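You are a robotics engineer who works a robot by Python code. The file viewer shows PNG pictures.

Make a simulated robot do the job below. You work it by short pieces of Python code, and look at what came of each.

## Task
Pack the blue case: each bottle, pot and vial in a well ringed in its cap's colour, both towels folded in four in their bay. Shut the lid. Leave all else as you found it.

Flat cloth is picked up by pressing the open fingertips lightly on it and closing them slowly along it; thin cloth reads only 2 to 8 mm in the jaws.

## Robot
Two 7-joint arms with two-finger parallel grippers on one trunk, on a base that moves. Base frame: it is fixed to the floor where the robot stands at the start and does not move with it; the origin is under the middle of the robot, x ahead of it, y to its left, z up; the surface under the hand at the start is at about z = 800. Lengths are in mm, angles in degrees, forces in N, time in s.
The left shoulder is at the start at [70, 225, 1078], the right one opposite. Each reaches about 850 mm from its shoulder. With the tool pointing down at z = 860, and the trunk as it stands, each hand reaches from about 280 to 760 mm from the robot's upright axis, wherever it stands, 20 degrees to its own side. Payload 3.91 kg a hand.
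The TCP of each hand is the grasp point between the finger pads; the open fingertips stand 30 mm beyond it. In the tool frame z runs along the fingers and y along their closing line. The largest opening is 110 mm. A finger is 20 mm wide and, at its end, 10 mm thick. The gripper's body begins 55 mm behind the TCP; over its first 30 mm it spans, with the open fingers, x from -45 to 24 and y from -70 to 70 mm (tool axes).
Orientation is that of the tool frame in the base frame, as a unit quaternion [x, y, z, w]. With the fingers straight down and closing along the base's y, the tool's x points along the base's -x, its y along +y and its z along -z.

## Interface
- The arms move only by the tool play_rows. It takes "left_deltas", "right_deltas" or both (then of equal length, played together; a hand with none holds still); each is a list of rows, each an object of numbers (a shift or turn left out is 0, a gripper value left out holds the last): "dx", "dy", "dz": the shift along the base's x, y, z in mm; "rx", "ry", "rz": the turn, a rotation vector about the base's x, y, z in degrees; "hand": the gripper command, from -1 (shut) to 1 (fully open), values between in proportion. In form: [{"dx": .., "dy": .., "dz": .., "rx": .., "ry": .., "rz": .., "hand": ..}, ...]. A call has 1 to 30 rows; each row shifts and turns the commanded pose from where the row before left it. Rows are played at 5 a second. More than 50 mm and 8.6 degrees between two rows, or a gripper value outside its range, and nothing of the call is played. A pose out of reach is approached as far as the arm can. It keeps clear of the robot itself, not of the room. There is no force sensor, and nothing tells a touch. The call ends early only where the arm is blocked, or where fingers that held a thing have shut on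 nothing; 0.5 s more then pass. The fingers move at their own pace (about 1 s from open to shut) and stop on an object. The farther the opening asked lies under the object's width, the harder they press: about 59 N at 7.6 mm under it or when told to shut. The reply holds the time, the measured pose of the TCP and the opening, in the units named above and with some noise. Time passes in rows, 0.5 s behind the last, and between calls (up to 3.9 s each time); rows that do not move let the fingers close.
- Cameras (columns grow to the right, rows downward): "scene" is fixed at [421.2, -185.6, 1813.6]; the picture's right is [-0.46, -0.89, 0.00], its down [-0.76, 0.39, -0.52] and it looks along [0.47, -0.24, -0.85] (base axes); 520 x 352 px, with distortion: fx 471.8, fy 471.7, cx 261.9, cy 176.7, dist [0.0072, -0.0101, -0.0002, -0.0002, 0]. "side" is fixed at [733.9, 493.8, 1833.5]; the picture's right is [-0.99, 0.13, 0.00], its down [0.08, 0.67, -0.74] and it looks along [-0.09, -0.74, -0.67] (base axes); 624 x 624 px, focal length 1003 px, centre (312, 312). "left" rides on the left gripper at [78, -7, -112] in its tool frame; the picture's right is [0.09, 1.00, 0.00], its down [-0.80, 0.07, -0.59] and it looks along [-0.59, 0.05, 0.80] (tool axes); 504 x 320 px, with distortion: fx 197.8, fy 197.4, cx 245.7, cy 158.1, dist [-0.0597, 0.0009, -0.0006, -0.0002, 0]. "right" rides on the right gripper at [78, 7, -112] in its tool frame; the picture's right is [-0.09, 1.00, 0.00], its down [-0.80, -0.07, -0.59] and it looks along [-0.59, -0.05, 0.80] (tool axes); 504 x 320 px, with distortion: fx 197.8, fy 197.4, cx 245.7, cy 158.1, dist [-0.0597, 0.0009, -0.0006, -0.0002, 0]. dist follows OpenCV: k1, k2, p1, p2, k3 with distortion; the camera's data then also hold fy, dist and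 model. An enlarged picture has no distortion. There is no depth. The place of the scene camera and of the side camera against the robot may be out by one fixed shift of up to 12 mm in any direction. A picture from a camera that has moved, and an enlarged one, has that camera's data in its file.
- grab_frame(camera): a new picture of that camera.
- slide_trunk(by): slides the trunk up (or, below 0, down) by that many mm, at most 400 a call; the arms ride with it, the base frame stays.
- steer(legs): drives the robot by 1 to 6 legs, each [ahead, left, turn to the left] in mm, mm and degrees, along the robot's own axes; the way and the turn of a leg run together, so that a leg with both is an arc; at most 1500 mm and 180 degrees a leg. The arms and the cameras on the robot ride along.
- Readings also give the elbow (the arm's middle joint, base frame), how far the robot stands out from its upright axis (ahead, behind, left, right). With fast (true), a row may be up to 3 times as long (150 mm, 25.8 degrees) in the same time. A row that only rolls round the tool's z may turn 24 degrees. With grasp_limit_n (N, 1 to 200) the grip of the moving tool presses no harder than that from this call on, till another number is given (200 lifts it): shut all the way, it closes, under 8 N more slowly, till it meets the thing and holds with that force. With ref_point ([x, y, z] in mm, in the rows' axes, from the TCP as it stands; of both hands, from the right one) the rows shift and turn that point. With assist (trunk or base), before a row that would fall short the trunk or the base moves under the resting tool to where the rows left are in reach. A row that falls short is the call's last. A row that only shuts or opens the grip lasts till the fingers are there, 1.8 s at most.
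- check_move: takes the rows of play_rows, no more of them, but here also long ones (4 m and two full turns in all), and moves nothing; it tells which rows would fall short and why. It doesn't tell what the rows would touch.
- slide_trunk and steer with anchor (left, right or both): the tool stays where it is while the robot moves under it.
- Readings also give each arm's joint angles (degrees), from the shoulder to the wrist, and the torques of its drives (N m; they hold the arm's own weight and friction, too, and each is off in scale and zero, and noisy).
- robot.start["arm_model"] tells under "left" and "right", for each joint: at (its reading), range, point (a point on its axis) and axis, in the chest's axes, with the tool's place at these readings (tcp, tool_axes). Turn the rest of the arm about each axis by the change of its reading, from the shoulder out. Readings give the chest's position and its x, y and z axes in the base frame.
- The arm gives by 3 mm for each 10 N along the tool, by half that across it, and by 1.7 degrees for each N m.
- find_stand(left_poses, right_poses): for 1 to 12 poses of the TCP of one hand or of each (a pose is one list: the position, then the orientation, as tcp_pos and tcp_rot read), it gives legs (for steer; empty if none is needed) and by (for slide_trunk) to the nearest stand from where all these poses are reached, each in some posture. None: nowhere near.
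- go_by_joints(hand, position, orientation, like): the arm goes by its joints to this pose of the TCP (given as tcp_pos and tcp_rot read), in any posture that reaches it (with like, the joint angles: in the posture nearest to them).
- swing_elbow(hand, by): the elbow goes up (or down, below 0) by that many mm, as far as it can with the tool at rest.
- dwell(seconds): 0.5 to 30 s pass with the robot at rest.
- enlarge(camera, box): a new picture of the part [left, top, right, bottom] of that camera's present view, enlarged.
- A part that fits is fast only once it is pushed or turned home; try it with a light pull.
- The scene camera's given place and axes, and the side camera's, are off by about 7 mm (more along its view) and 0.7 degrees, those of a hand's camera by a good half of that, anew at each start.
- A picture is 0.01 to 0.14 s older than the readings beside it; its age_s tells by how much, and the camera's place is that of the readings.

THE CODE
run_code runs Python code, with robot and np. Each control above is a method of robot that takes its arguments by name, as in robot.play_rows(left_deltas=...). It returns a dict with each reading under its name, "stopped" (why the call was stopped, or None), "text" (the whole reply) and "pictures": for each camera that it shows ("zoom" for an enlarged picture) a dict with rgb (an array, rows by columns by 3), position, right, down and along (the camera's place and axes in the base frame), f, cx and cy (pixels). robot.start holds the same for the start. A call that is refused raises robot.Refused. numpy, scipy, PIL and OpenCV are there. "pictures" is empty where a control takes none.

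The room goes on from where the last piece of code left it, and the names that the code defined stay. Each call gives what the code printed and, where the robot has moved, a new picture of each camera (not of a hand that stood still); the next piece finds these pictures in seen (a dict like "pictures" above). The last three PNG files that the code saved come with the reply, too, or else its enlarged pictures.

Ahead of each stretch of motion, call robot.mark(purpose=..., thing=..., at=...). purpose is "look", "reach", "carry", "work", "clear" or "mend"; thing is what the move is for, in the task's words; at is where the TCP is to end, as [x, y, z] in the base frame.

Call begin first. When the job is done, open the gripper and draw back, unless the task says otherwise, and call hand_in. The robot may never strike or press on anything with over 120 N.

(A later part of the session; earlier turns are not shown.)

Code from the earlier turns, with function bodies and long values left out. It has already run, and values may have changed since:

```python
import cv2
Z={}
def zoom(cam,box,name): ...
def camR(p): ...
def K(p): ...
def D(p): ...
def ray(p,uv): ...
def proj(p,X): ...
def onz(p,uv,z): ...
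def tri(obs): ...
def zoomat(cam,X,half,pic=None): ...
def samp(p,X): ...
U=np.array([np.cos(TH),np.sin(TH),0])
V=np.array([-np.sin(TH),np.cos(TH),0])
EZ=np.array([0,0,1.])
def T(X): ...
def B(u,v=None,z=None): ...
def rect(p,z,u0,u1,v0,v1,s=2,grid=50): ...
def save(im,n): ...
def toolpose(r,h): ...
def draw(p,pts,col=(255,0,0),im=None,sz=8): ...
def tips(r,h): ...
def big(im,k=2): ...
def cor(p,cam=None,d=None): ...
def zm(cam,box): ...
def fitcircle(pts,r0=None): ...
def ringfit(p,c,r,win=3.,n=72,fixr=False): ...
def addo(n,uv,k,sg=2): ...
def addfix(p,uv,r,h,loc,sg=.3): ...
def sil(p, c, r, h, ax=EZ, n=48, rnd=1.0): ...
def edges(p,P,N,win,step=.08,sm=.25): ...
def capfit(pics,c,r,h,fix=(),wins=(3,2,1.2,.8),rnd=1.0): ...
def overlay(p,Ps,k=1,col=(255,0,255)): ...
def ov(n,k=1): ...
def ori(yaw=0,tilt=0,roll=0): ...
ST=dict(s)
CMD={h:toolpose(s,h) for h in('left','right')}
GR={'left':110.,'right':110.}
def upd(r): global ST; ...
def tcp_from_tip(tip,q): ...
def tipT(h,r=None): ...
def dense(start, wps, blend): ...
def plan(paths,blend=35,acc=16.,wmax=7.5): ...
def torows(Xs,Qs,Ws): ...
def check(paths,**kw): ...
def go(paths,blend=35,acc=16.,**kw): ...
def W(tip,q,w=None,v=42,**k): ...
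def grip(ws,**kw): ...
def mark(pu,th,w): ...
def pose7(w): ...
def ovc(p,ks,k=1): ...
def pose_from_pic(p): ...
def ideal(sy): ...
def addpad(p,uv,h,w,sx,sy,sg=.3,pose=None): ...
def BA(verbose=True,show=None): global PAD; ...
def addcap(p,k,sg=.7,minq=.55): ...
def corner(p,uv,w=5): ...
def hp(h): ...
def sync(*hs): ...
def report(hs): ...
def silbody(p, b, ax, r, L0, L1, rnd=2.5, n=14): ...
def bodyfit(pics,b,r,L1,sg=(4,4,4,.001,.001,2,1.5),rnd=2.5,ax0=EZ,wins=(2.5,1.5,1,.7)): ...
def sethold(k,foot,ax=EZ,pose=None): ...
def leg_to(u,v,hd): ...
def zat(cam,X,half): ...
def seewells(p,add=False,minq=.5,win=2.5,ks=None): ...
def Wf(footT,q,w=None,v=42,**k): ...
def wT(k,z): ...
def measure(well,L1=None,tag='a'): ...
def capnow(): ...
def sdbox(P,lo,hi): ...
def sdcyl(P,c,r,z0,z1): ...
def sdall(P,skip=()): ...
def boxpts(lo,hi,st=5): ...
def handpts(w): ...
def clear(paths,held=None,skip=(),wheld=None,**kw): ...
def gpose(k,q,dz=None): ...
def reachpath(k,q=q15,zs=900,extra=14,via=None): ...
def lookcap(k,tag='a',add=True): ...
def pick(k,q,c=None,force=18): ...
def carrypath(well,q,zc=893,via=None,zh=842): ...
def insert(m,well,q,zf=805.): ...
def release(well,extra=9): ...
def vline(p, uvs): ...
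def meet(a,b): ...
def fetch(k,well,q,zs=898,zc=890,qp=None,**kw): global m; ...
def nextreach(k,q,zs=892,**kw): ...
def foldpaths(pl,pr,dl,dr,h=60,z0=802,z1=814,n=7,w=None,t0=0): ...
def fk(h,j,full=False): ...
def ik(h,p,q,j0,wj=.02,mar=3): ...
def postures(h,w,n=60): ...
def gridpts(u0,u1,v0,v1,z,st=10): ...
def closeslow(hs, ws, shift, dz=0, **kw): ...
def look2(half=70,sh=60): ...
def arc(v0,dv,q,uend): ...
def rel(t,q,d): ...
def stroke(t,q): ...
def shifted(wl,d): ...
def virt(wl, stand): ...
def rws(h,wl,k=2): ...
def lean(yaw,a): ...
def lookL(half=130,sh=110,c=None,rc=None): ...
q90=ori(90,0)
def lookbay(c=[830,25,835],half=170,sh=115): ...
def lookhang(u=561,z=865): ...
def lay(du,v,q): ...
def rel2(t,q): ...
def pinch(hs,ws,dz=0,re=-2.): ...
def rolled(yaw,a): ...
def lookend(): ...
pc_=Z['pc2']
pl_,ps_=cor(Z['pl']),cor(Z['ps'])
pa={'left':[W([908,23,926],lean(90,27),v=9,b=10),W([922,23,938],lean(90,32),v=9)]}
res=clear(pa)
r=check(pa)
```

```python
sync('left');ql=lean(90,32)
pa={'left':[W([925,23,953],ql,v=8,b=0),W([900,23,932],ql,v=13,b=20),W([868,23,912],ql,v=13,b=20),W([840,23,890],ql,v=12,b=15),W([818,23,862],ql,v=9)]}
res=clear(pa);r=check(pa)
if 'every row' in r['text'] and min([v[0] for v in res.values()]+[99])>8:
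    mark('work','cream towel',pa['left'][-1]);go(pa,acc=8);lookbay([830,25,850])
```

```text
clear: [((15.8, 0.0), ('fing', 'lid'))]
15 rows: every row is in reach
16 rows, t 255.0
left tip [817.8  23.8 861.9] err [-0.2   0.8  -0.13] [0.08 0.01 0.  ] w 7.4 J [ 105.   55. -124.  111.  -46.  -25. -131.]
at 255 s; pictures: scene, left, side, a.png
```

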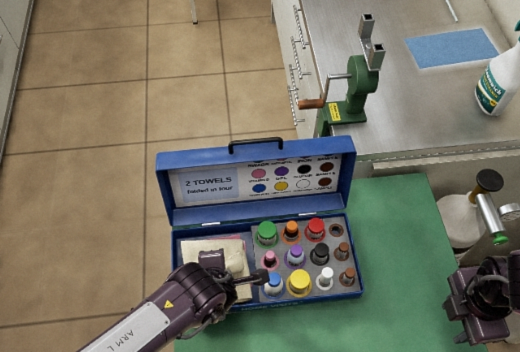

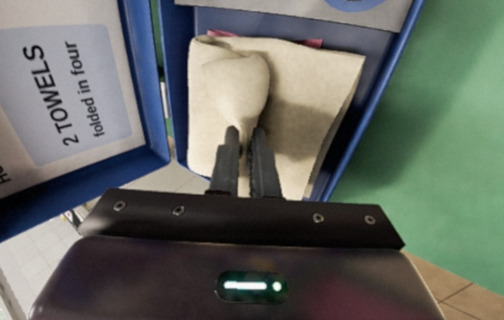

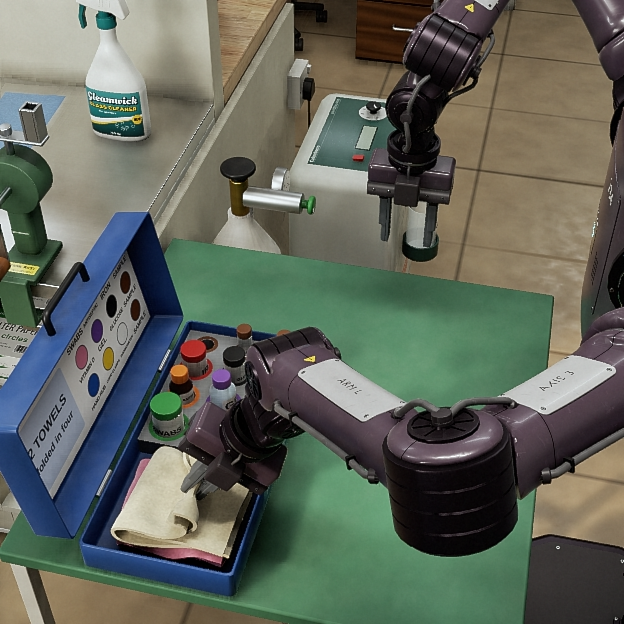

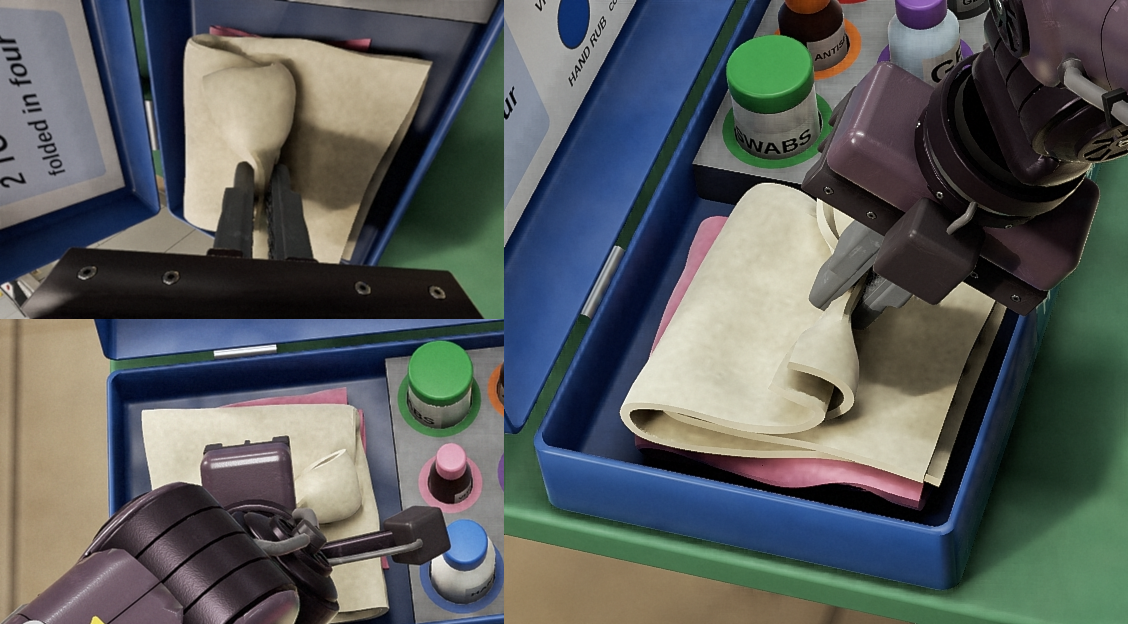

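```python
print(tipT('left'), tipT('right'))
lookbay([810,25,840])
```

```text
[818.3  24.3 862.8] [ 630.5 -390.2  960.7]
at 255 s; pictures: a.png
```

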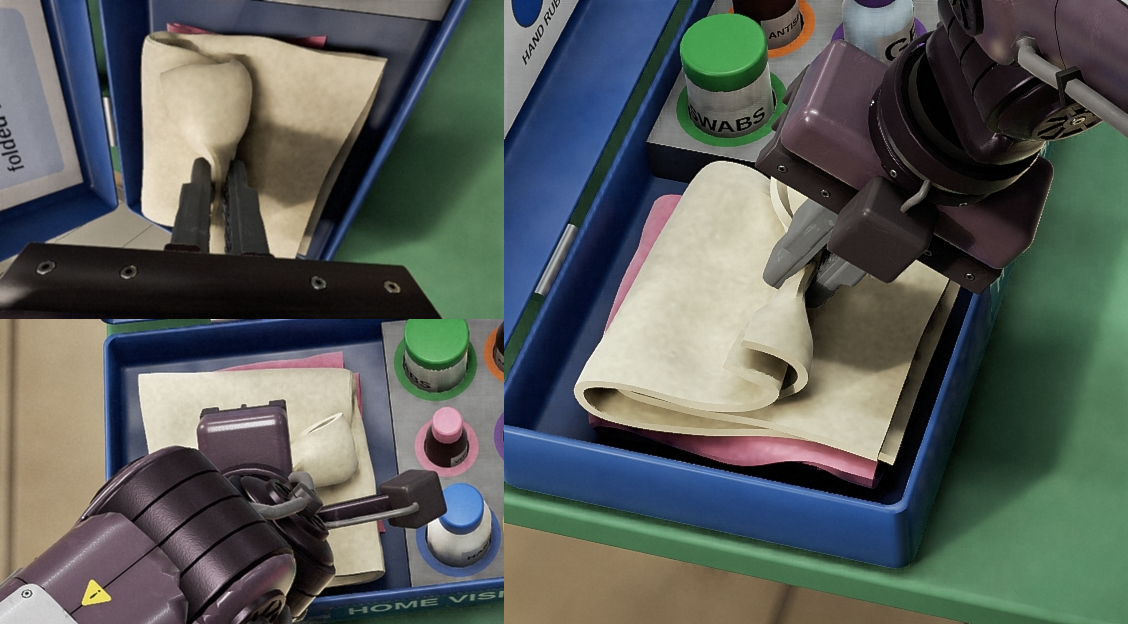

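```python
p1=zat('side',B([825,25,850]),80);p2=zat('left',B([825,25,850]),100);p3=zat('scene',B([825,25,850]),55)
save(p1['rgb'],'a');save(p2['rgb'],'b');save(p3['rgb'],'c')
```

```text
at 255 s; pictures: a.png, b.png, c.png
```

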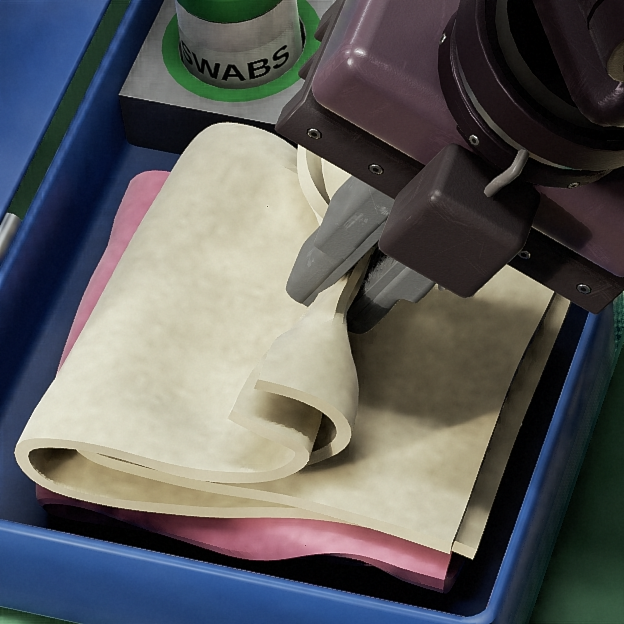

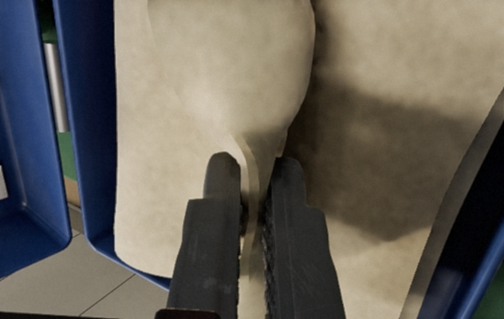

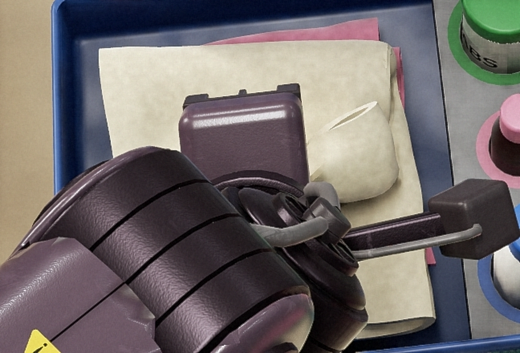

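```python
p4=zat('left',B([800,0,835]),170);save(big(p4['rgb'],2) if False else p4['rgb'],'a')
print(p4['rgb'].shape,p3['rgb'].shape)
```

```text
(319, 504, 3) (353, 520, 3)
at 255 s; pictures: a.png
```

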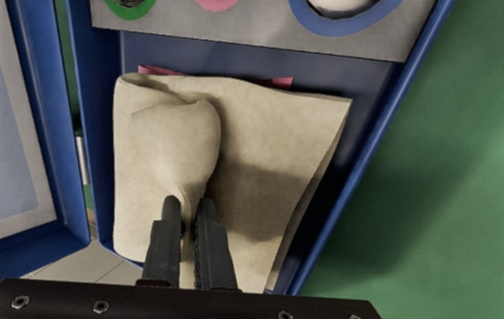

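```python
X,e=tri([(cor(p4),(352,98)),(cor(p3),(433,336))]);print(T(X),e)
X,e=tri([(cor(p4),(293,78)),(cor(p3),(435,262))]);print('pink',T(X),e)
for z in (825,830,835,840): print(z,T(onz(cor(p1),(450,553),z)),T(onz(cor(p1),(472,559),z)),T(onz(cor(p1),(560,292),z)))
print(T(onz(cor(p1),(230,418),860)),T(onz(cor(p1),(258,381),868)))
# hem sweep
wl=[W([812,23,849],lean(90,32),w=20,v=20),W([778,23,847],lean(90,32),w=22,v=16,b=8),W([755,23,880],lean(90,32),w=22,v=25)]
print(CMD['left'][0],hp('left')[0],GR)
clear({'left':wl});r=check({'left':wl})
```

```text
[756.9 -43.6 808.5] [0.3 0.3]
pink [788.  -48.5 816. ] [0.8 0.8]
825 [765.   83.4 825. ] [757.9  83.9 825. ] [759.2 -18.9 825. ]
830 [763.7  86.6 830. ] [756.7  87.1 830. ] [757.9 -15.2 830. ]
835 [762.4  89.8 835. ] [755.4  90.3 835. ] [756.7 -11.5 835. ]
840 [761.1  93.  840. ] [754.2  93.5 840. ] [755.4  -7.7 840. ]
[834.1  75.  860. ] [827.7  65.7 868. ]
[ 758.9 -260.7  887.4] [ 759.  -259.9  887.3] {'left': 0.0, 'right': 50.0}
clear: [((7.1, 5.0), ('fing', 'wall'))]
7 rows: every row is in reach
at 255 s; pictures: scene, side
```

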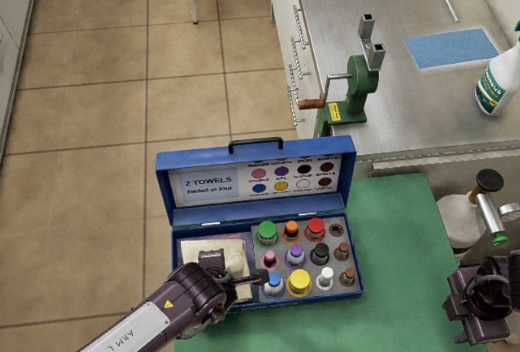

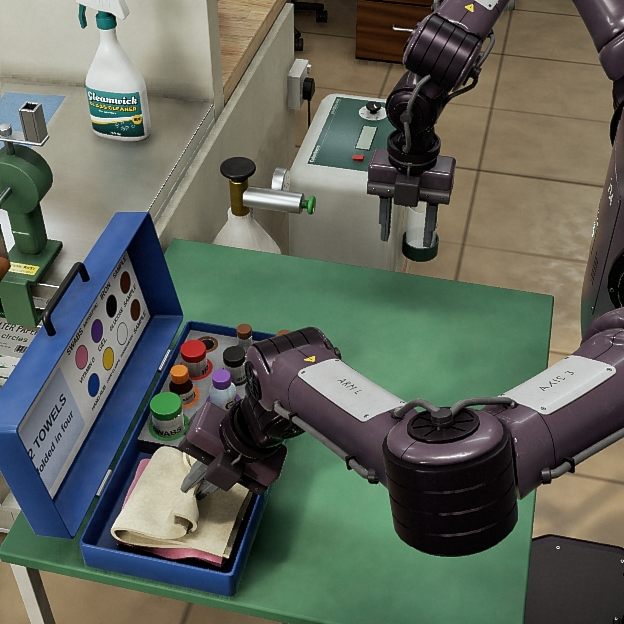

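```python
q=lean(90,32)
w1=[W([810,23,846],q,w=0,v=16)]
mark('carry','cream towel',w1[-1]);r=go({'left':w1})
if not r['stopped']:
    w2=[W([779,23,844],q,w=22,v=10)]
    mark('work','cream towel',w2[-1]);r=grip({'left':22});r=go({'left':w2})
lookbay([810,25,840])
```

```text
3 rows, t 256.1
left tip [809.9  24.3 846.3] err [-0.12  1.28  0.25] [ 0.08 -0.07 -0.01] w 7.4 J [ 103.   55. -125.  111.  -43.  -27. -132.]
left tip [809.7  24.1 846. ] err [-0.28  1.12 -0.03] [ 0.05 -0.02  0.  ] w 22.3 J [ 103.   55. -125.  111.  -43.  -27. -132.]
4 rows, t 262.3
left tip [778.7  23.7 844.4] err [-0.29  0.73  0.37] [ 0.03 -0.05  0.  ] w 22.3 J [ 101.   60. -123.  117.  -45.  -31. -132.]
at 262 s; pictures: scene, left, side, a.png
```

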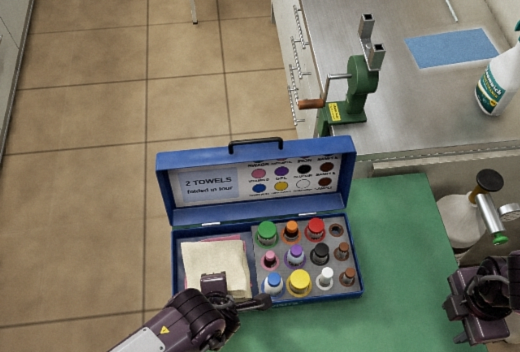

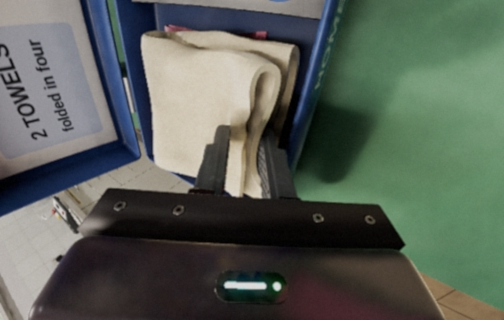

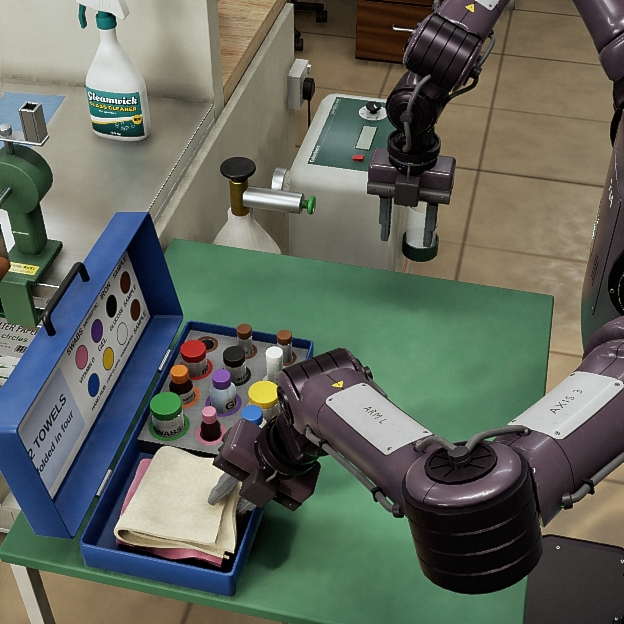

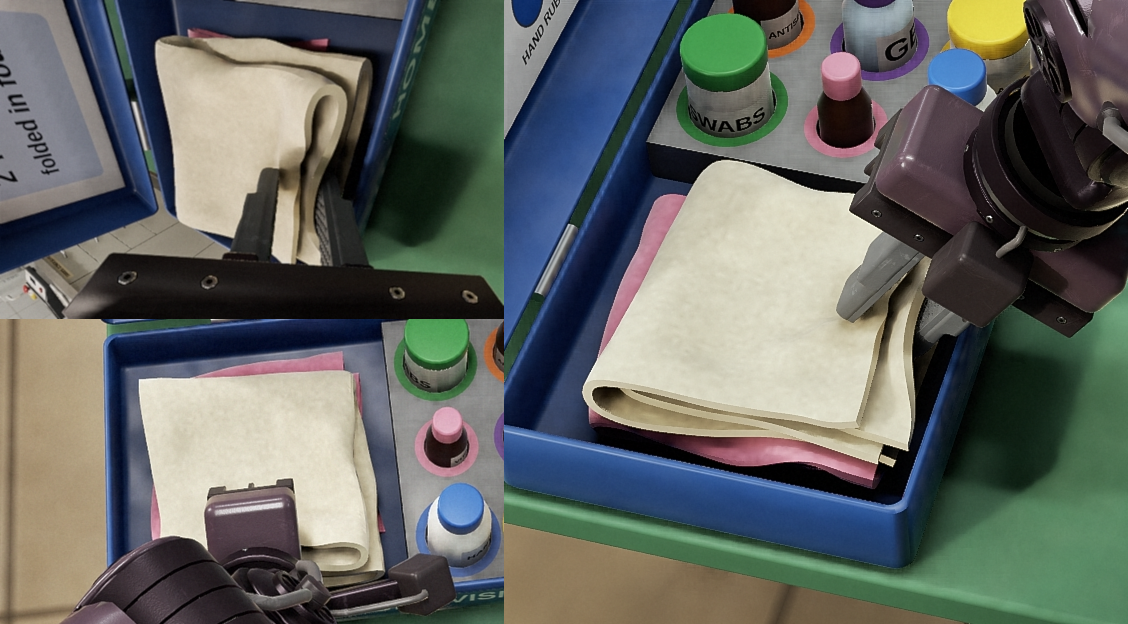

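```python
wl=[W([764,23,860],q,w=24,v=14,b=8),W([748,20,905],q,w=30,v=25)]
clear({'left':wl})
mark('clear','cream towel',wl[-1]);r=go({'left':wl})
lookbay([810,25,835])
```

```text
clear: [((2.7, 2.0), ('fing', 'wall'))]
5 rows, t 263.8
left tip [748.1  21.7 904.6] err [ 0.03  1.77 -0.43] [-0.1  -0.04 -0.1 ] w 29.3 J [ 108.   66. -119.  128.  -58.  -28. -125.]
at 264 s; pictures: scene, left, side, a.png
```

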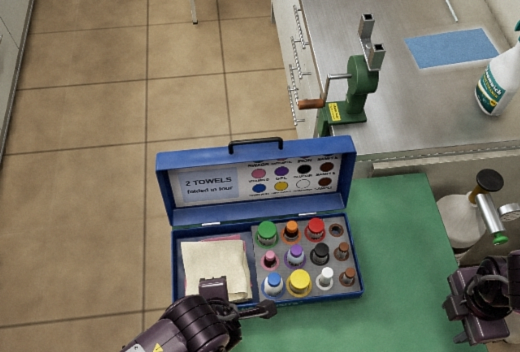

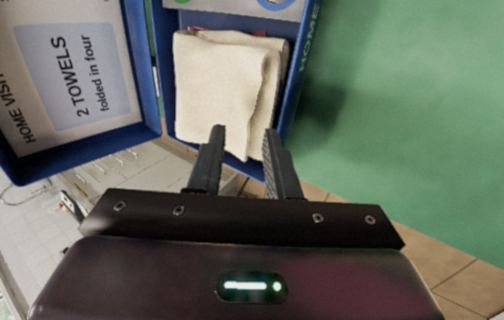

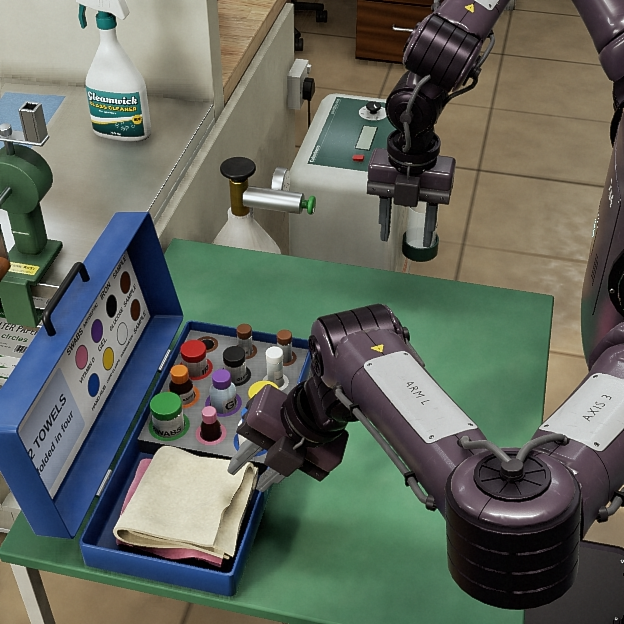

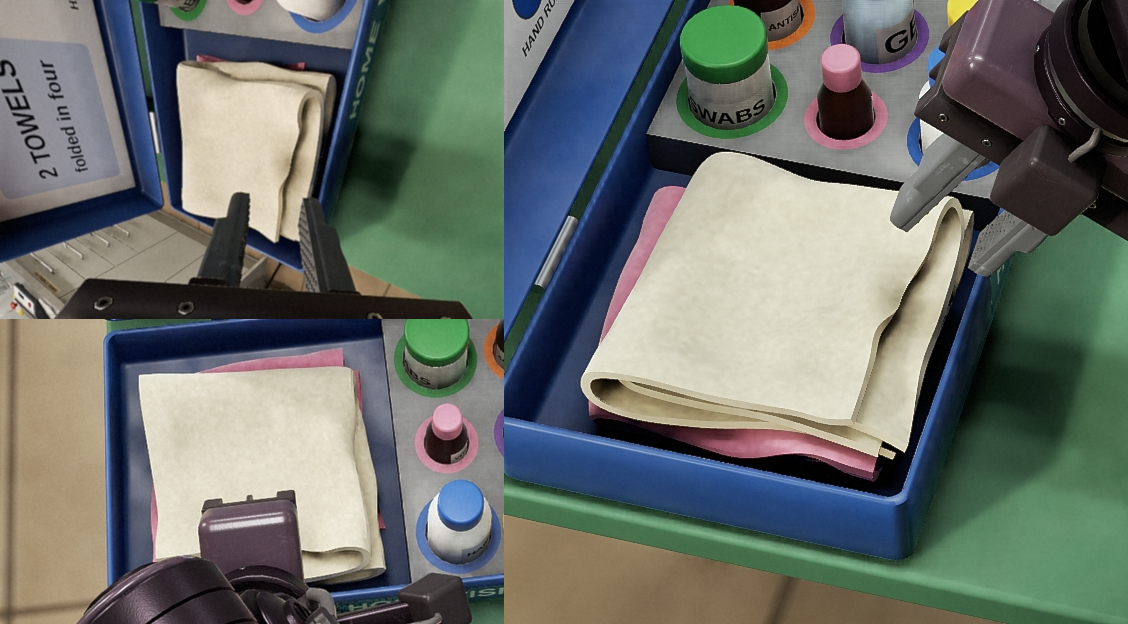

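```python
p1=zat('side',B([815,25,835]),85);p2=zat('left',B([815,25,835]),110)
p5=zat('side',B([995,-81,1045]),55);p6=zat('scene',B([995,-81,1045]),45)
save(p1['rgb'],'a');save(p2['rgb'],'b');save(np.hstack([p5['rgb'],np.vstack([p6['rgb'],np.zeros((624-p6['rgb'].shape[0],520,3),np.uint8)])]),'c')
```

```text
at 264 s; pictures: a.png, b.png, c.png
```

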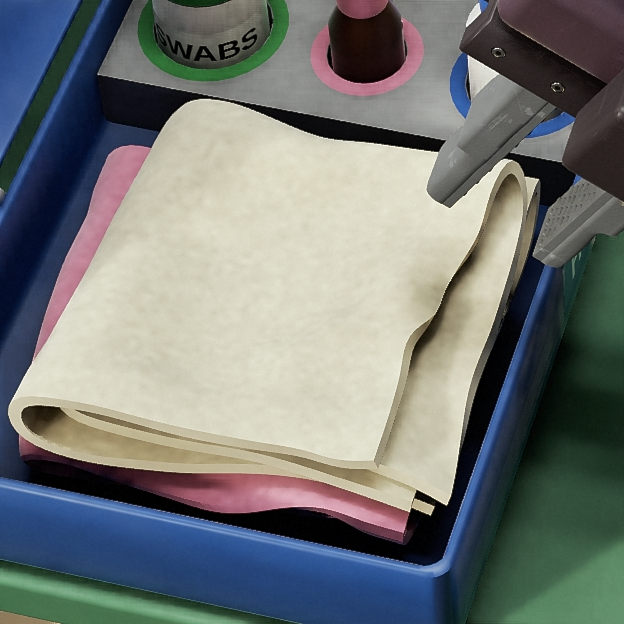

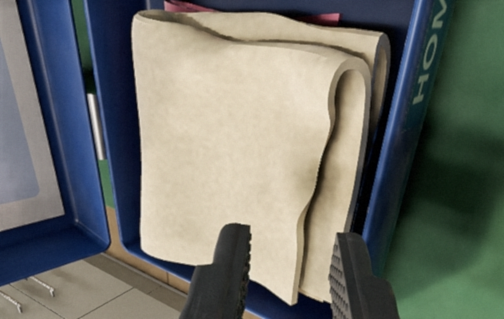

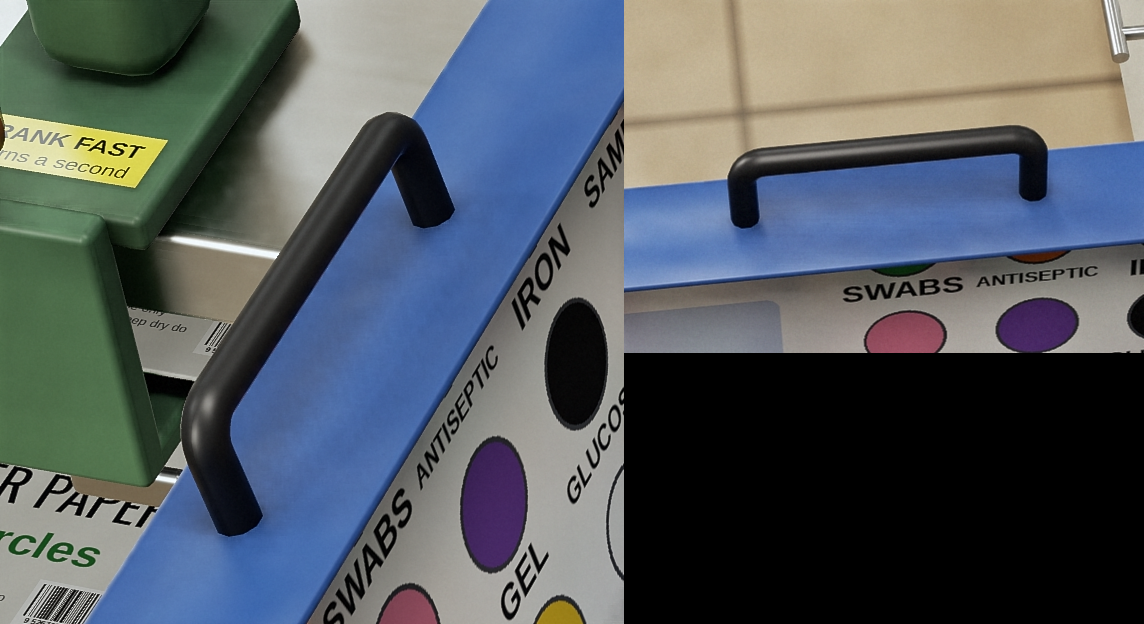

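```python
for n,a,b in [('near-right loop',(512,161),(352,57)),('far-right',(203,100),(140,14)),('top corner',(376,462),(292,305))]:
    X,e=tri([(cor(p1),a),(cor(p2),b)]);print(n,T(X),e)
for n,a,b in [('legL',(240,522),(121,220)),('legR',(434,213),(409,193))]:
    X,e=tri([(cor(p5),a),(cor(p6),b)]);print(n,T(X),e)
# bar axis as the meeting of two planes
def plane(p,a,b):
    n=np.cross(ray(p,a),ray(p,b));n/=np.linalg.norm(n);return n,n@p['position']
def mid(p,x0,x1,ys):
    g=p['rgb'].astype(float);out=[]
    return out
im=p5['rgb'];g=im.astype(float).max(2)
for y in (200,250,300,350): print(y,[int(v) for v in g[y,200:400:5]])
g6=p6['rgb'].astype(float).max(2)
for x in (170,260,350): print(x,[int(v) for v in g6[115:185:2,x]])
p7=zat('side',B([929,30,849]),40);p8=zat('scene',B([929,30,849]),30);p9=zat('scene',B([929,-191,849]),30);p10=zat('side',B([929,-191,849]),40)
save(np.hstack([p7['rgb'],p10['rgb']]),'a');save(np.hstack([p8['rgb'],p9['rgb']]),'b')
```

```text
near-right loop [761.7 -38.1 852.2] [2.1 2.1]
far-right [874.3 -40.  853.3] [0.3 0.3]
top corner [772.4  88.7 853.9] [0. 0.]
legL [ 992.8  -31.9 1030.8] [0.1 0.1]
legR [ 991.8 -132.1 1031.2] [0. 0.]
200 [35, 32, 38, 43, 49, 59, 69, 71, 77, 86, 98, 104, 116, 121, 127, 132, 141, 151, 158, 164, 167, 175, 180, 72, 62, 69, 55, 58, 65, 47, 33, 26, 21, 24, 115, 163, 162, 159, 154, 153]
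250 [132, 132, 135, 148, 178, 209, 240, 250, 254, 252, 253, 251, 238, 209, 179, 150, 134, 61, 74, 59, 55, 64, 58, 39, 26, 23, 18, 29, 153, 155, 157, 153, 154, 149, 149, 144, 143, 141, 142, 140]
300 [130, 136, 138, 138, 138, 140, 140, 140, 142, 141, 67, 66, 68, 55, 58, 63, 45, 32, 25, 19, 21, 95, 156, 157, 156, 151, 153, 148, 148, 149, 146, 149, 152, 150, 153, 154, 158, 163, 162, 167]
350 [151, 127, 164, 83, 51, 73, 57, 57, 63, 51, 36, 27, 22, 18, 27, 152, 152, 152, 153, 149, 151, 150, 146, 147, 143, 148, 150, 151, 150, 154, 159, 159, 166, 167, 167, 171, 170, 169, 167, 164]
170 [178, 189, 193, 190, 188, 193, 190, 192, 192, 190, 196, 195, 194, 198, 208, 82, 59, 96, 79, 97, 141, 139, 96, 56, 32, 26, 19, 17, 15, 78, 152, 159, 157, 160, 160]
260 [193, 189, 190, 191, 193, 193, 193, 194, 193, 194, 212, 63, 63, 79, 69, 98, 130, 122, 87, 48, 31, 24, 16, 10, 16, 101, 147, 152, 155, 154, 154, 154, 154, 155, 155]
350 [190, 187, 190, 192, 189, 188, 198, 58, 57, 65, 63, 82, 105, 96, 69, 41, 26, 22, 18, 17, 18, 127, 159, 156, 158, 158, 156, 154, 153, 151, 149, 149, 145, 150, 143]
at 264 s; pictures: a.png, b.png
```

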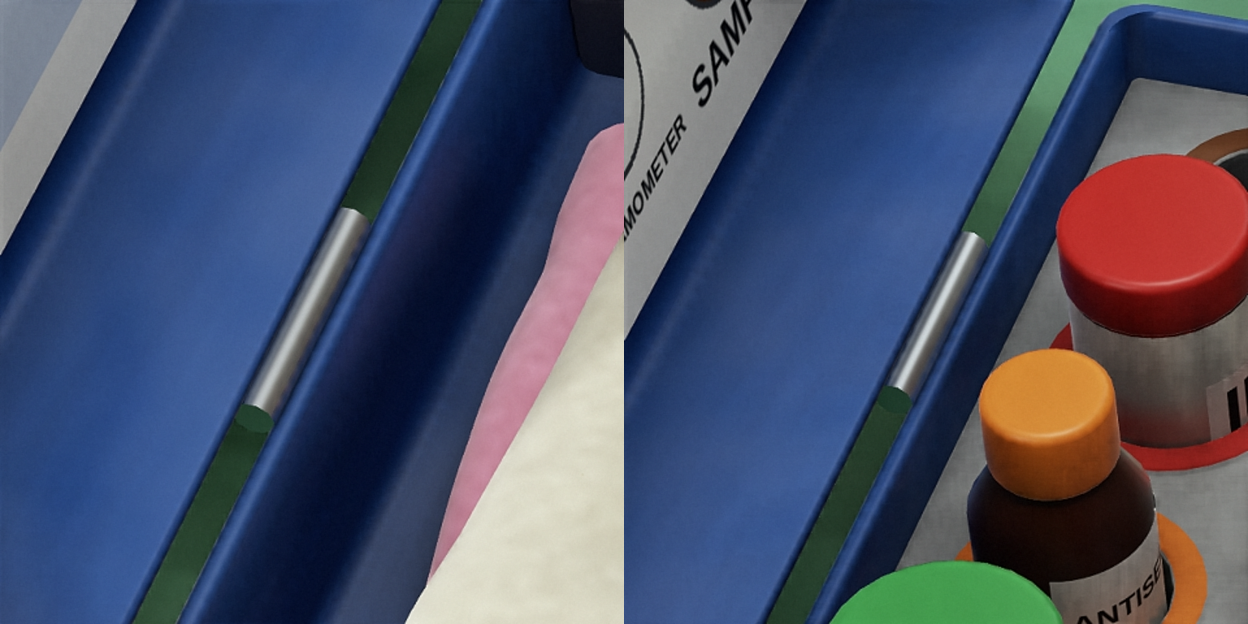

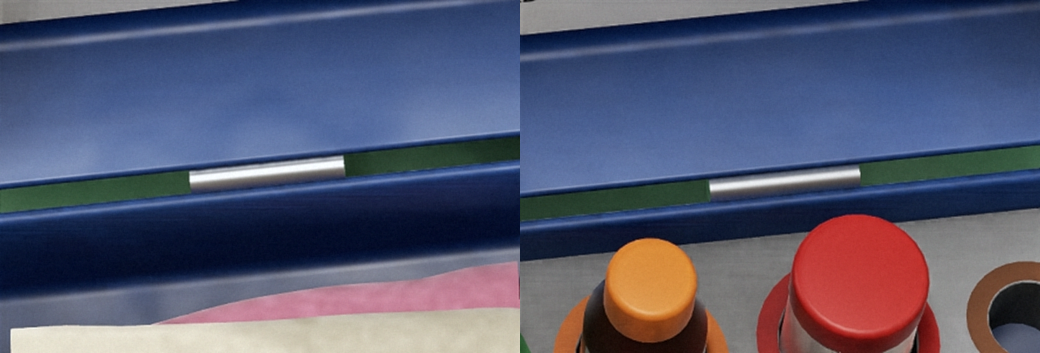

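```python
for n,pa,a,pb,b in [('h1L',p7,(253,418),p8,(190,182)),('h1R',p7,(353,220),p8,(344,166)),('h2L',p10,(895-624,399),p9,(709-520,191)),('h2R',p10,(974-624,243),p9,(860-520,177))]:
    X,e=tri([(cor(pa),a),(cor(pb),b)]);print(n,T(X),e)
c5,c6=cor(p5),cor(p6)
n1,d1=plane(c5,((313+368)/2,200),((214+272)/2,350));n2,d2=plane(c6,(170,(144+173)/2),(350,(128+157)/2))
for v in (-50,-81,-110):
    X=np.linalg.solve(np.array([n1,n2,V]),[d1,d2,v]);print(T(X))
X=B([998,-81,1058]);print('dia',29.5*np.linalg.norm(X-c6['position'])/c6['f'])
# lid rim / back edge
for n,a,b in [('rim',((330,590),(600,145)),((0,290),(519,243))),('back',((95,612),(480,8)),((10,190),(510,144)))]:
    n1,d1=plane(c5,*a);n2,d2=plane(c6,*b);print(n,T(np.linalg.solve(np.array([n1,n2,V]),[d1,d2,-81])))
```

```text
h1L [932.1  49.  846.7] [0.1 0.1]
h1R [931.5   8.7 846.9] [0. 0.]
h2L [ 930.4 -171.5  846. ] [0.1 0.1]
h2R [ 929.6 -211.9  846.2] [0.2 0.2]
[ 991.3  -50.  1066.4]
[ 992.6  -81.  1063.9]
[ 993.9 -110.  1061.6]
dia 10.016428385362984
rim [ 950.2  -81.  1058.1]
back [1015.2  -81.  1022.5]
at 264 s; pictures: none, as the robot has not moved
```

```python
from scipy.ndimage import gaussian_filter
from scipy.optimize import least_squares
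def edges(g,thr):
    m=g<thr;i=np.where(m)[0];a,b=i[0],i[-1]
    return a-(thr-g[a])/(g[a-1]-g[a]), b+(thr-g[b])/(g[b+1]-g[b])
g5=gaussian_filter(p5['rgb'].astype(float).max(2),1);g6=gaussian_filter(p6['rgb'].astype(float).max(2),.7)
o5=[];o6=[]
for y in range(190,360,6):
    xc=int(340+(y-200)*(243-340)/150);a,b=edges(g5[y,xc-42:xc+42],100) if g5[y,xc-42]>100 else (np.nan,np.nan)
    if np.isfinite(a): o5.append((xc-42+(a+b)/2,y,b-a))
for x in range(160,365,8):
    yc=int(158+(x-170)*(142-158)/180);gg=g6[yc-22:yc+22,x];a,_=edges(gg,125);_,b=edges(gg,88);o6.append((x,yc-22+(a+b)/2,b-a))
o5=np.array(o5);o6=np.array(o6);print(o5.round(1)[::3],o6.round(1)[::4])
def res(p):
    A=B([p[0],-81,p[1]]);d=V+U*0.009;d/=np.linalg.norm(d);out=[]
    for c,o in((c5,o5),(c6,o6)):
        for x,y,_ in o:
            r_=ray(c,(x,y));n=np.cross(r_,d);n/=np.linalg.norm(n);out.append(n@(A-c['position']))
    return out
s=least_squares(res,[995,1060],loss='soft_l1',f_scale=.3);print(s.x,np.round(s.fun,1))
```

```text
[[348.6 190.   55.3]
 [337.  208.   55.6]
 [325.2 226.   55.9]
 [313.2 244.   56.6]
 [301.7 262.   56.1]
 [289.9 280.   56.6]
 [278.1 298.   57. ]
 [266.3 316.   57. ]
 [242.4 352.   58.5]] [[160.  159.7  28.4]
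 [192.  156.8  28.6]
 [224.  153.8  28.5]
 [256.  150.9  28.5]
 [288.  147.9  28.5]
 [320.  145.   28.6]
 [352.  142.   28.5]]
[ 989.9 1067.8] [ 0.   0.   0.   0.   0.   0.   0.  -0.  -0.  -0.  -0.   0.1  0.   0.   0.   0.   0.   0.   0.   0.   0.   0.  -1.2 -0.  -0.1  0.  -0.   0.   0.   0.   0.
 -0.  -0.  -0.  -0.  -0.  -0.   0.   0.   0.  -0.   0.  -0.  -0.  -0.   0.   0.  -0.  -0.   0.  -0.  -0. ]
at 264 s; pictures: none, as the robot has not moved
```

```python
def hmodel(p):
    u0,z0,vc,L,Hh,a,rb=p;d=np.array([np.sin(a),0,np.cos(a)]);e=np.array([0.009,1,0]);c=np.array([u0,vc,z0]);P=[]
    for sgn in(1,-1):
        P+= [c+sgn*e*L/2+d*t for t in np.linspace(0,Hh-rb,8)]
        P+= [c+sgn*e*(L/2-rb+rb*np.cos(t))+d*(Hh-rb+rb*np.sin(t)) for t in np.linspace(0,np.pi/2,8)]
        P+= [c+sgn*e*t+d*Hh for t in np.linspace(L/2-rb,0,25)]
    return np.array(P)
def outline(p,box,thr):
    g=gaussian_filter(p['rgb'].astype(float).max(2),1);return g
for nm,pp,cc in(('a',p5,c5),('b',p6,c6)):
    im=pp['rgb'].copy()
    for X in hmodel([992.3,1031,-82,100.2,26.6,np.radians(11),6]):
        x,y=proj(cc,B(X));cv2.circle(im,(int(round(x)),int(round(y))),1,(255,255,0),-1)
    save(im,nm)
for n,a,b in [('legL',((240,522),(213,455)),((121,220),(119,180))),('legR',((434,213),(412,155)),((409,193),(409,155)))]:
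    n1,d1=plane(c5,*a);n2,d2=plane(c6,*b);print(n,[T(np.linalg.solve(np.array([n1,n2,EZ]),[d1,d2,z])) for z in(1031,1051)])
```

```text
legL [array([ 992.7,  -31.9, 1031. ]), array([ 996. ,  -32.6, 1051. ])]
legR [array([ 991.7, -132.1, 1031. ]), array([ 994.7, -131.8, 1051. ])]
at 264 s; pictures: a.png, b.png
```

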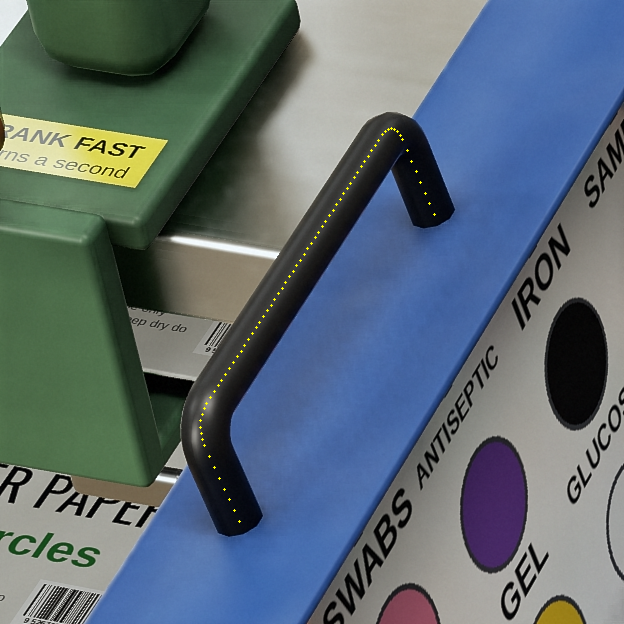

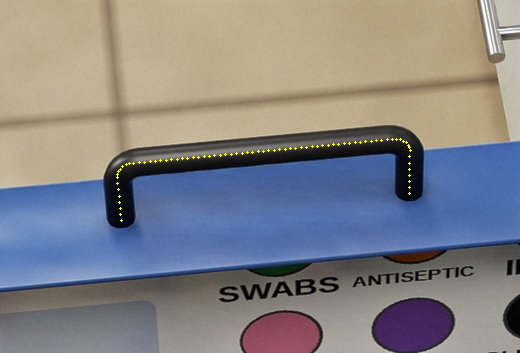

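```python
HG=np.array([930.9,846.5]);BAR0=np.array([997.0,1058.0]);RB=np.linalg.norm(BAR0-HG);A0=np.degrees(np.arctan2(*(BAR0-HG)))
def bar(c): a=np.radians(A0-c);return np.array([HG[0]+RB*np.sin(a),-82+0.009*RB*(np.sin(np.radians(A0))-np.sin(a)),HG[1]+RB*np.cos(a)])
def fork(c,l,s=13,w=15,off=0,**k):
    lr=np.radians(l);z=np.array([np.sin(lr),0,-np.cos(lr)]);y=np.array([np.cos(lr),0,np.sin(lr)])
    return W(bar(c)+s*z+off*y,lean(90,l),w=w,**k)
print(RB,A0,bar(100))
for l0,l1 in((22,55),(28,55),(15,50),(25,62)):
    ln=lambda c:l0+(l1-l0)*c/100
    wl=[W([860,-45,1075],lean(90,28),w=34),fork(0,l0,s=-45,w=34),fork(0,l0,w=34)]+[fork(c,ln(c)) for c in range(10,101,10)]
    print(l0,l1);r=check({'left':wl})
```

```text
221.58849248099506 17.355567125950365 [711.1 -79.4 874.9]
22 55
21 rows: every row is in reach
28 55
21 rows: every row is in reach
15 50
22 rows: every row is in reach
25 62
21 rows: every row is in reach
at 264 s; pictures: scene, side
```

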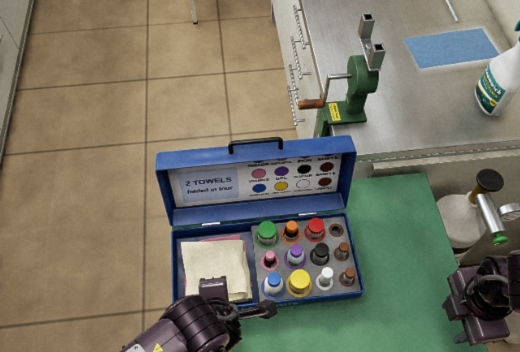

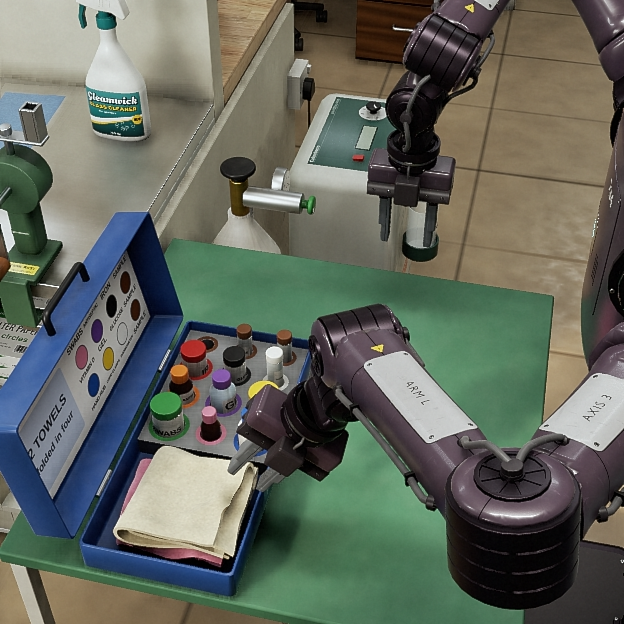

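```python
l0,l1=20,56
ln=lambda c:l0+(l1-l0)*c/100
wl=[W([900,-55,1095],lean(90,24),w=28,b=70),fork(0,l0,s=-22,w=28)]
full=wl+[fork(0,l0,s=12,w=24)]+[fork(c,ln(c),s=12) for c in range(10,101,10)]
j=np.array(ST['left_joint angles'])
Xs,Qs,Ws=plan({'left':full})['left']
for k in range(0,len(Xs),2):
    j,e=ik('left',Xs[k],Qs[k],j);print(k,T(Xs[k]+Qs[k].apply([0,0,30])),j.round(),round(e,1))
clear({'left':wl})
mark('reach','lid',wl[-1]);r=go({'left':wl})
pa=zat('left',B([997,-82,1058]),110);save(pa['rgb'],'a')
pb=zat('side',B([815,-60,840]),190);save(pb['rgb'],'b')
```

```text
0 [748.  20. 905.] [ 108.   64. -118.  127.  -58.  -29. -124.] 0.0
2 [766.3  11.  927.9] [ 110.   60. -116.  124.  -62.  -23. -121.] 0.0
4 [813.1 -12.1 986.3] [ 115.   50. -111.  112.  -69.  -11. -119.] 0.0
6 [ 861.9  -36.2 1047.2] [ 118.   39. -107.   96.  -74.    0. -123.] 0.0
8 [ 925.3  -62.3 1087.5] [ 119.   22. -109.   69.  -76.   11. -133.] 0.0
10 [ 995.6  -82.  1061.7] [ 113.   -1. -130.   32.  -68.   34. -141.] 0.0
12 [ 926.9  -81.3 1056.4] [ 123.   21. -121.   78.  -63.   11. -122.] 0.0
14 [ 850.1  -80.6 1039.2] [ 128.   33. -120.  107.  -62.   -6. -108.] 0.0
16 [784.8 -80.  995.6] [ 126.   37. -124.  126.  -61.  -25.  -96.] 0.0
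18 [739.7 -79.6 931.4] [ 117.   32. -130.  134.  -62.  -50.  -84.] 0.0
20 [722.6 -79.4 875.4] [ 102.   27. -134.  130.  -62.  -69.  -79.] 0.0
clear: []
11 rows, t 267.2
left tip [ 988.8  -80.8 1078.7] err [-0.65  1.32  0.03] [-0.12  0.12 -0.29] w 29.3 J [ 114.    3. -122.   35.  -73.   29. -145.]
at 267 s; pictures: scene, left, side, a.png, b.png
```

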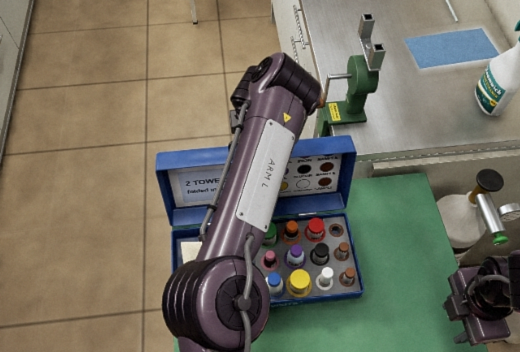

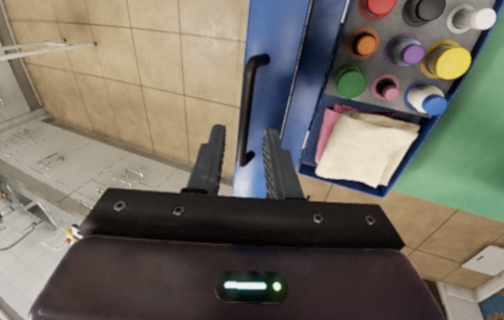

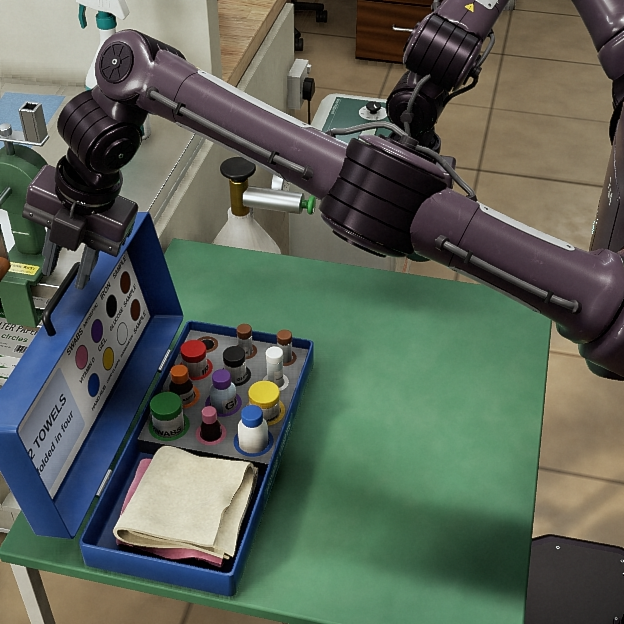

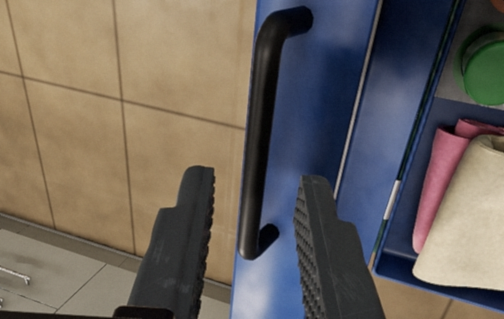

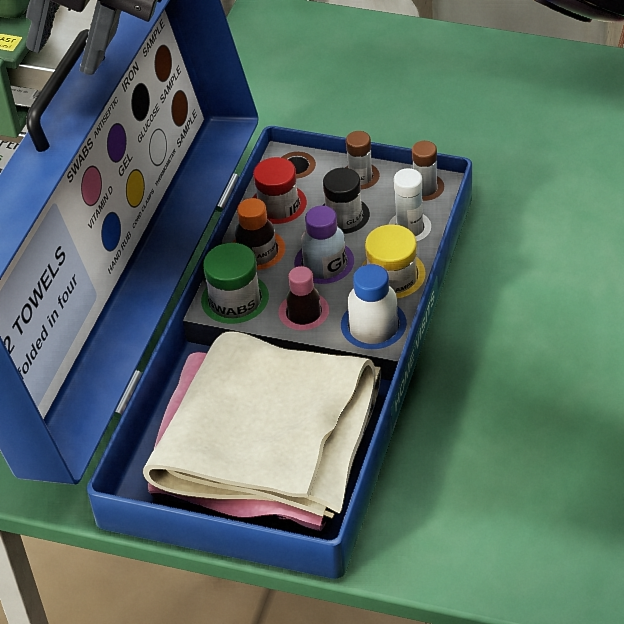

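```python
ca=cor(pa);im=pa['rgb'].copy()
for X in hmodel([992.3,1031,-82,100.2,27.4,np.radians(10),6]):
    x,y=proj(ca,B(X));cv2.circle(im,(int(round(x)),int(round(y))),1,(255,255,0),-1)
save(cv2.resize(im,None,fx=2,fy=2,interpolation=cv2.INTER_CUBIC),'a')
n1,d1=plane(c5,(348.6,190),(242.4,352));n2,d2=plane(ca,(264,70),(250,220))
for v in(-60,-82,-110): print(T(np.linalg.solve(np.array([n1,n2,V]),[d1,d2,v])))
pb2=zat('side',B([840,-200,850]),70);save(pb2['rgb'],'b')
Z['case0']=zat('side',B([760,100,830]),60);Z['case0b']=zat('scene',B([760,-260,830]),40)
```

```text
[ 996.5  -60.  1057.8]
[ 996.8  -82.  1057.1]
[ 997.1 -110.  1056.2]
at 267 s; pictures: a.png, b.png
```

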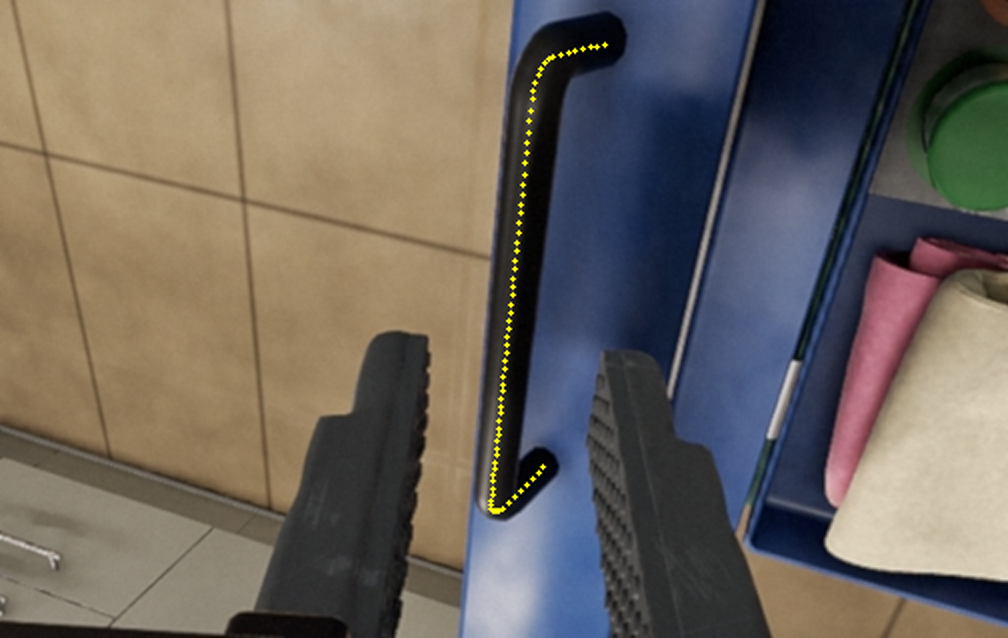

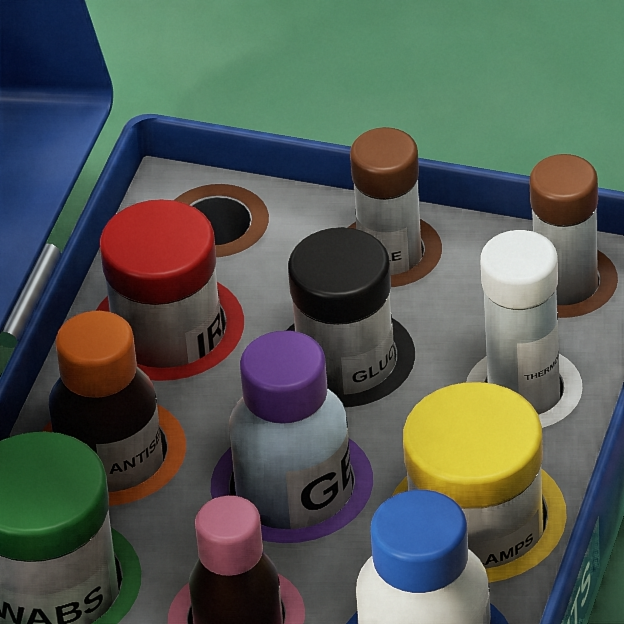

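```python
BAR0=np.array([996.8,1057.3]);RB=np.linalg.norm(BAR0-HG);A0=np.degrees(np.arctan2(*(BAR0-HG)))
w1=[fork(0,l0,s=0,w=22,v=16,b=0),fork(0,l0,s=12,w=15,v=12)]
mark('reach','lid',w1[-1]);r=go({'left':w1})
if not r['stopped']:
    w2=[fork(c,ln(c),s=12,w=15,v=12) for c in (3.5,7)]
    mark('work','lid',w2[-1]);r=go({'left':w2})
def casechk():
    a=zat('side',B([760,100,830]),60)
    g=lambda p:np.float32(p['rgb'][330:,100:].mean(2))
    print('case shift px',cv2.phaseCorrelate(g(Z['case0']),g(a)),'mm/px',np.linalg.norm(B([760,100,830])-a['position'])/a['f'])
    return a
a=casechk();pa=zat('left',B(bar(7)),110);pb=zat('side',B(bar(7)),80)
save(np.hstack([Z['case0']['rgb'],a['rgb']]),'a');save(np.hstack([pb['rgb'],np.vstack([pa['rgb'],np.zeros((624-pa['rgb'].shape[0],504,3),np.uint8)])]),'b')
```

```text
4 rows, t 268.6
left tip [1000.6  -80.5 1045.9] err [-0.33  1.56 -0.12] [-0.07 -0.1  -0.24] w 15.3 J [ 110.    2. -124.   33.  -70.   28. -144.]
4 rows, t 269.9
left tip [ 974.6  -80.7 1051.8] err [-0.85  1.11 -0.97] [-0.04 -0.39 -0.1 ] w 15.5 J [ 114.   13. -116.   55.  -69.   16. -136.]
case shift px ((-0.04197897686100305, -0.016150933430225223), 0.8958913570451148) mm/px 0.23100620775925343
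at 270 s; pictures: scene, left, side, a.png, b.png
```

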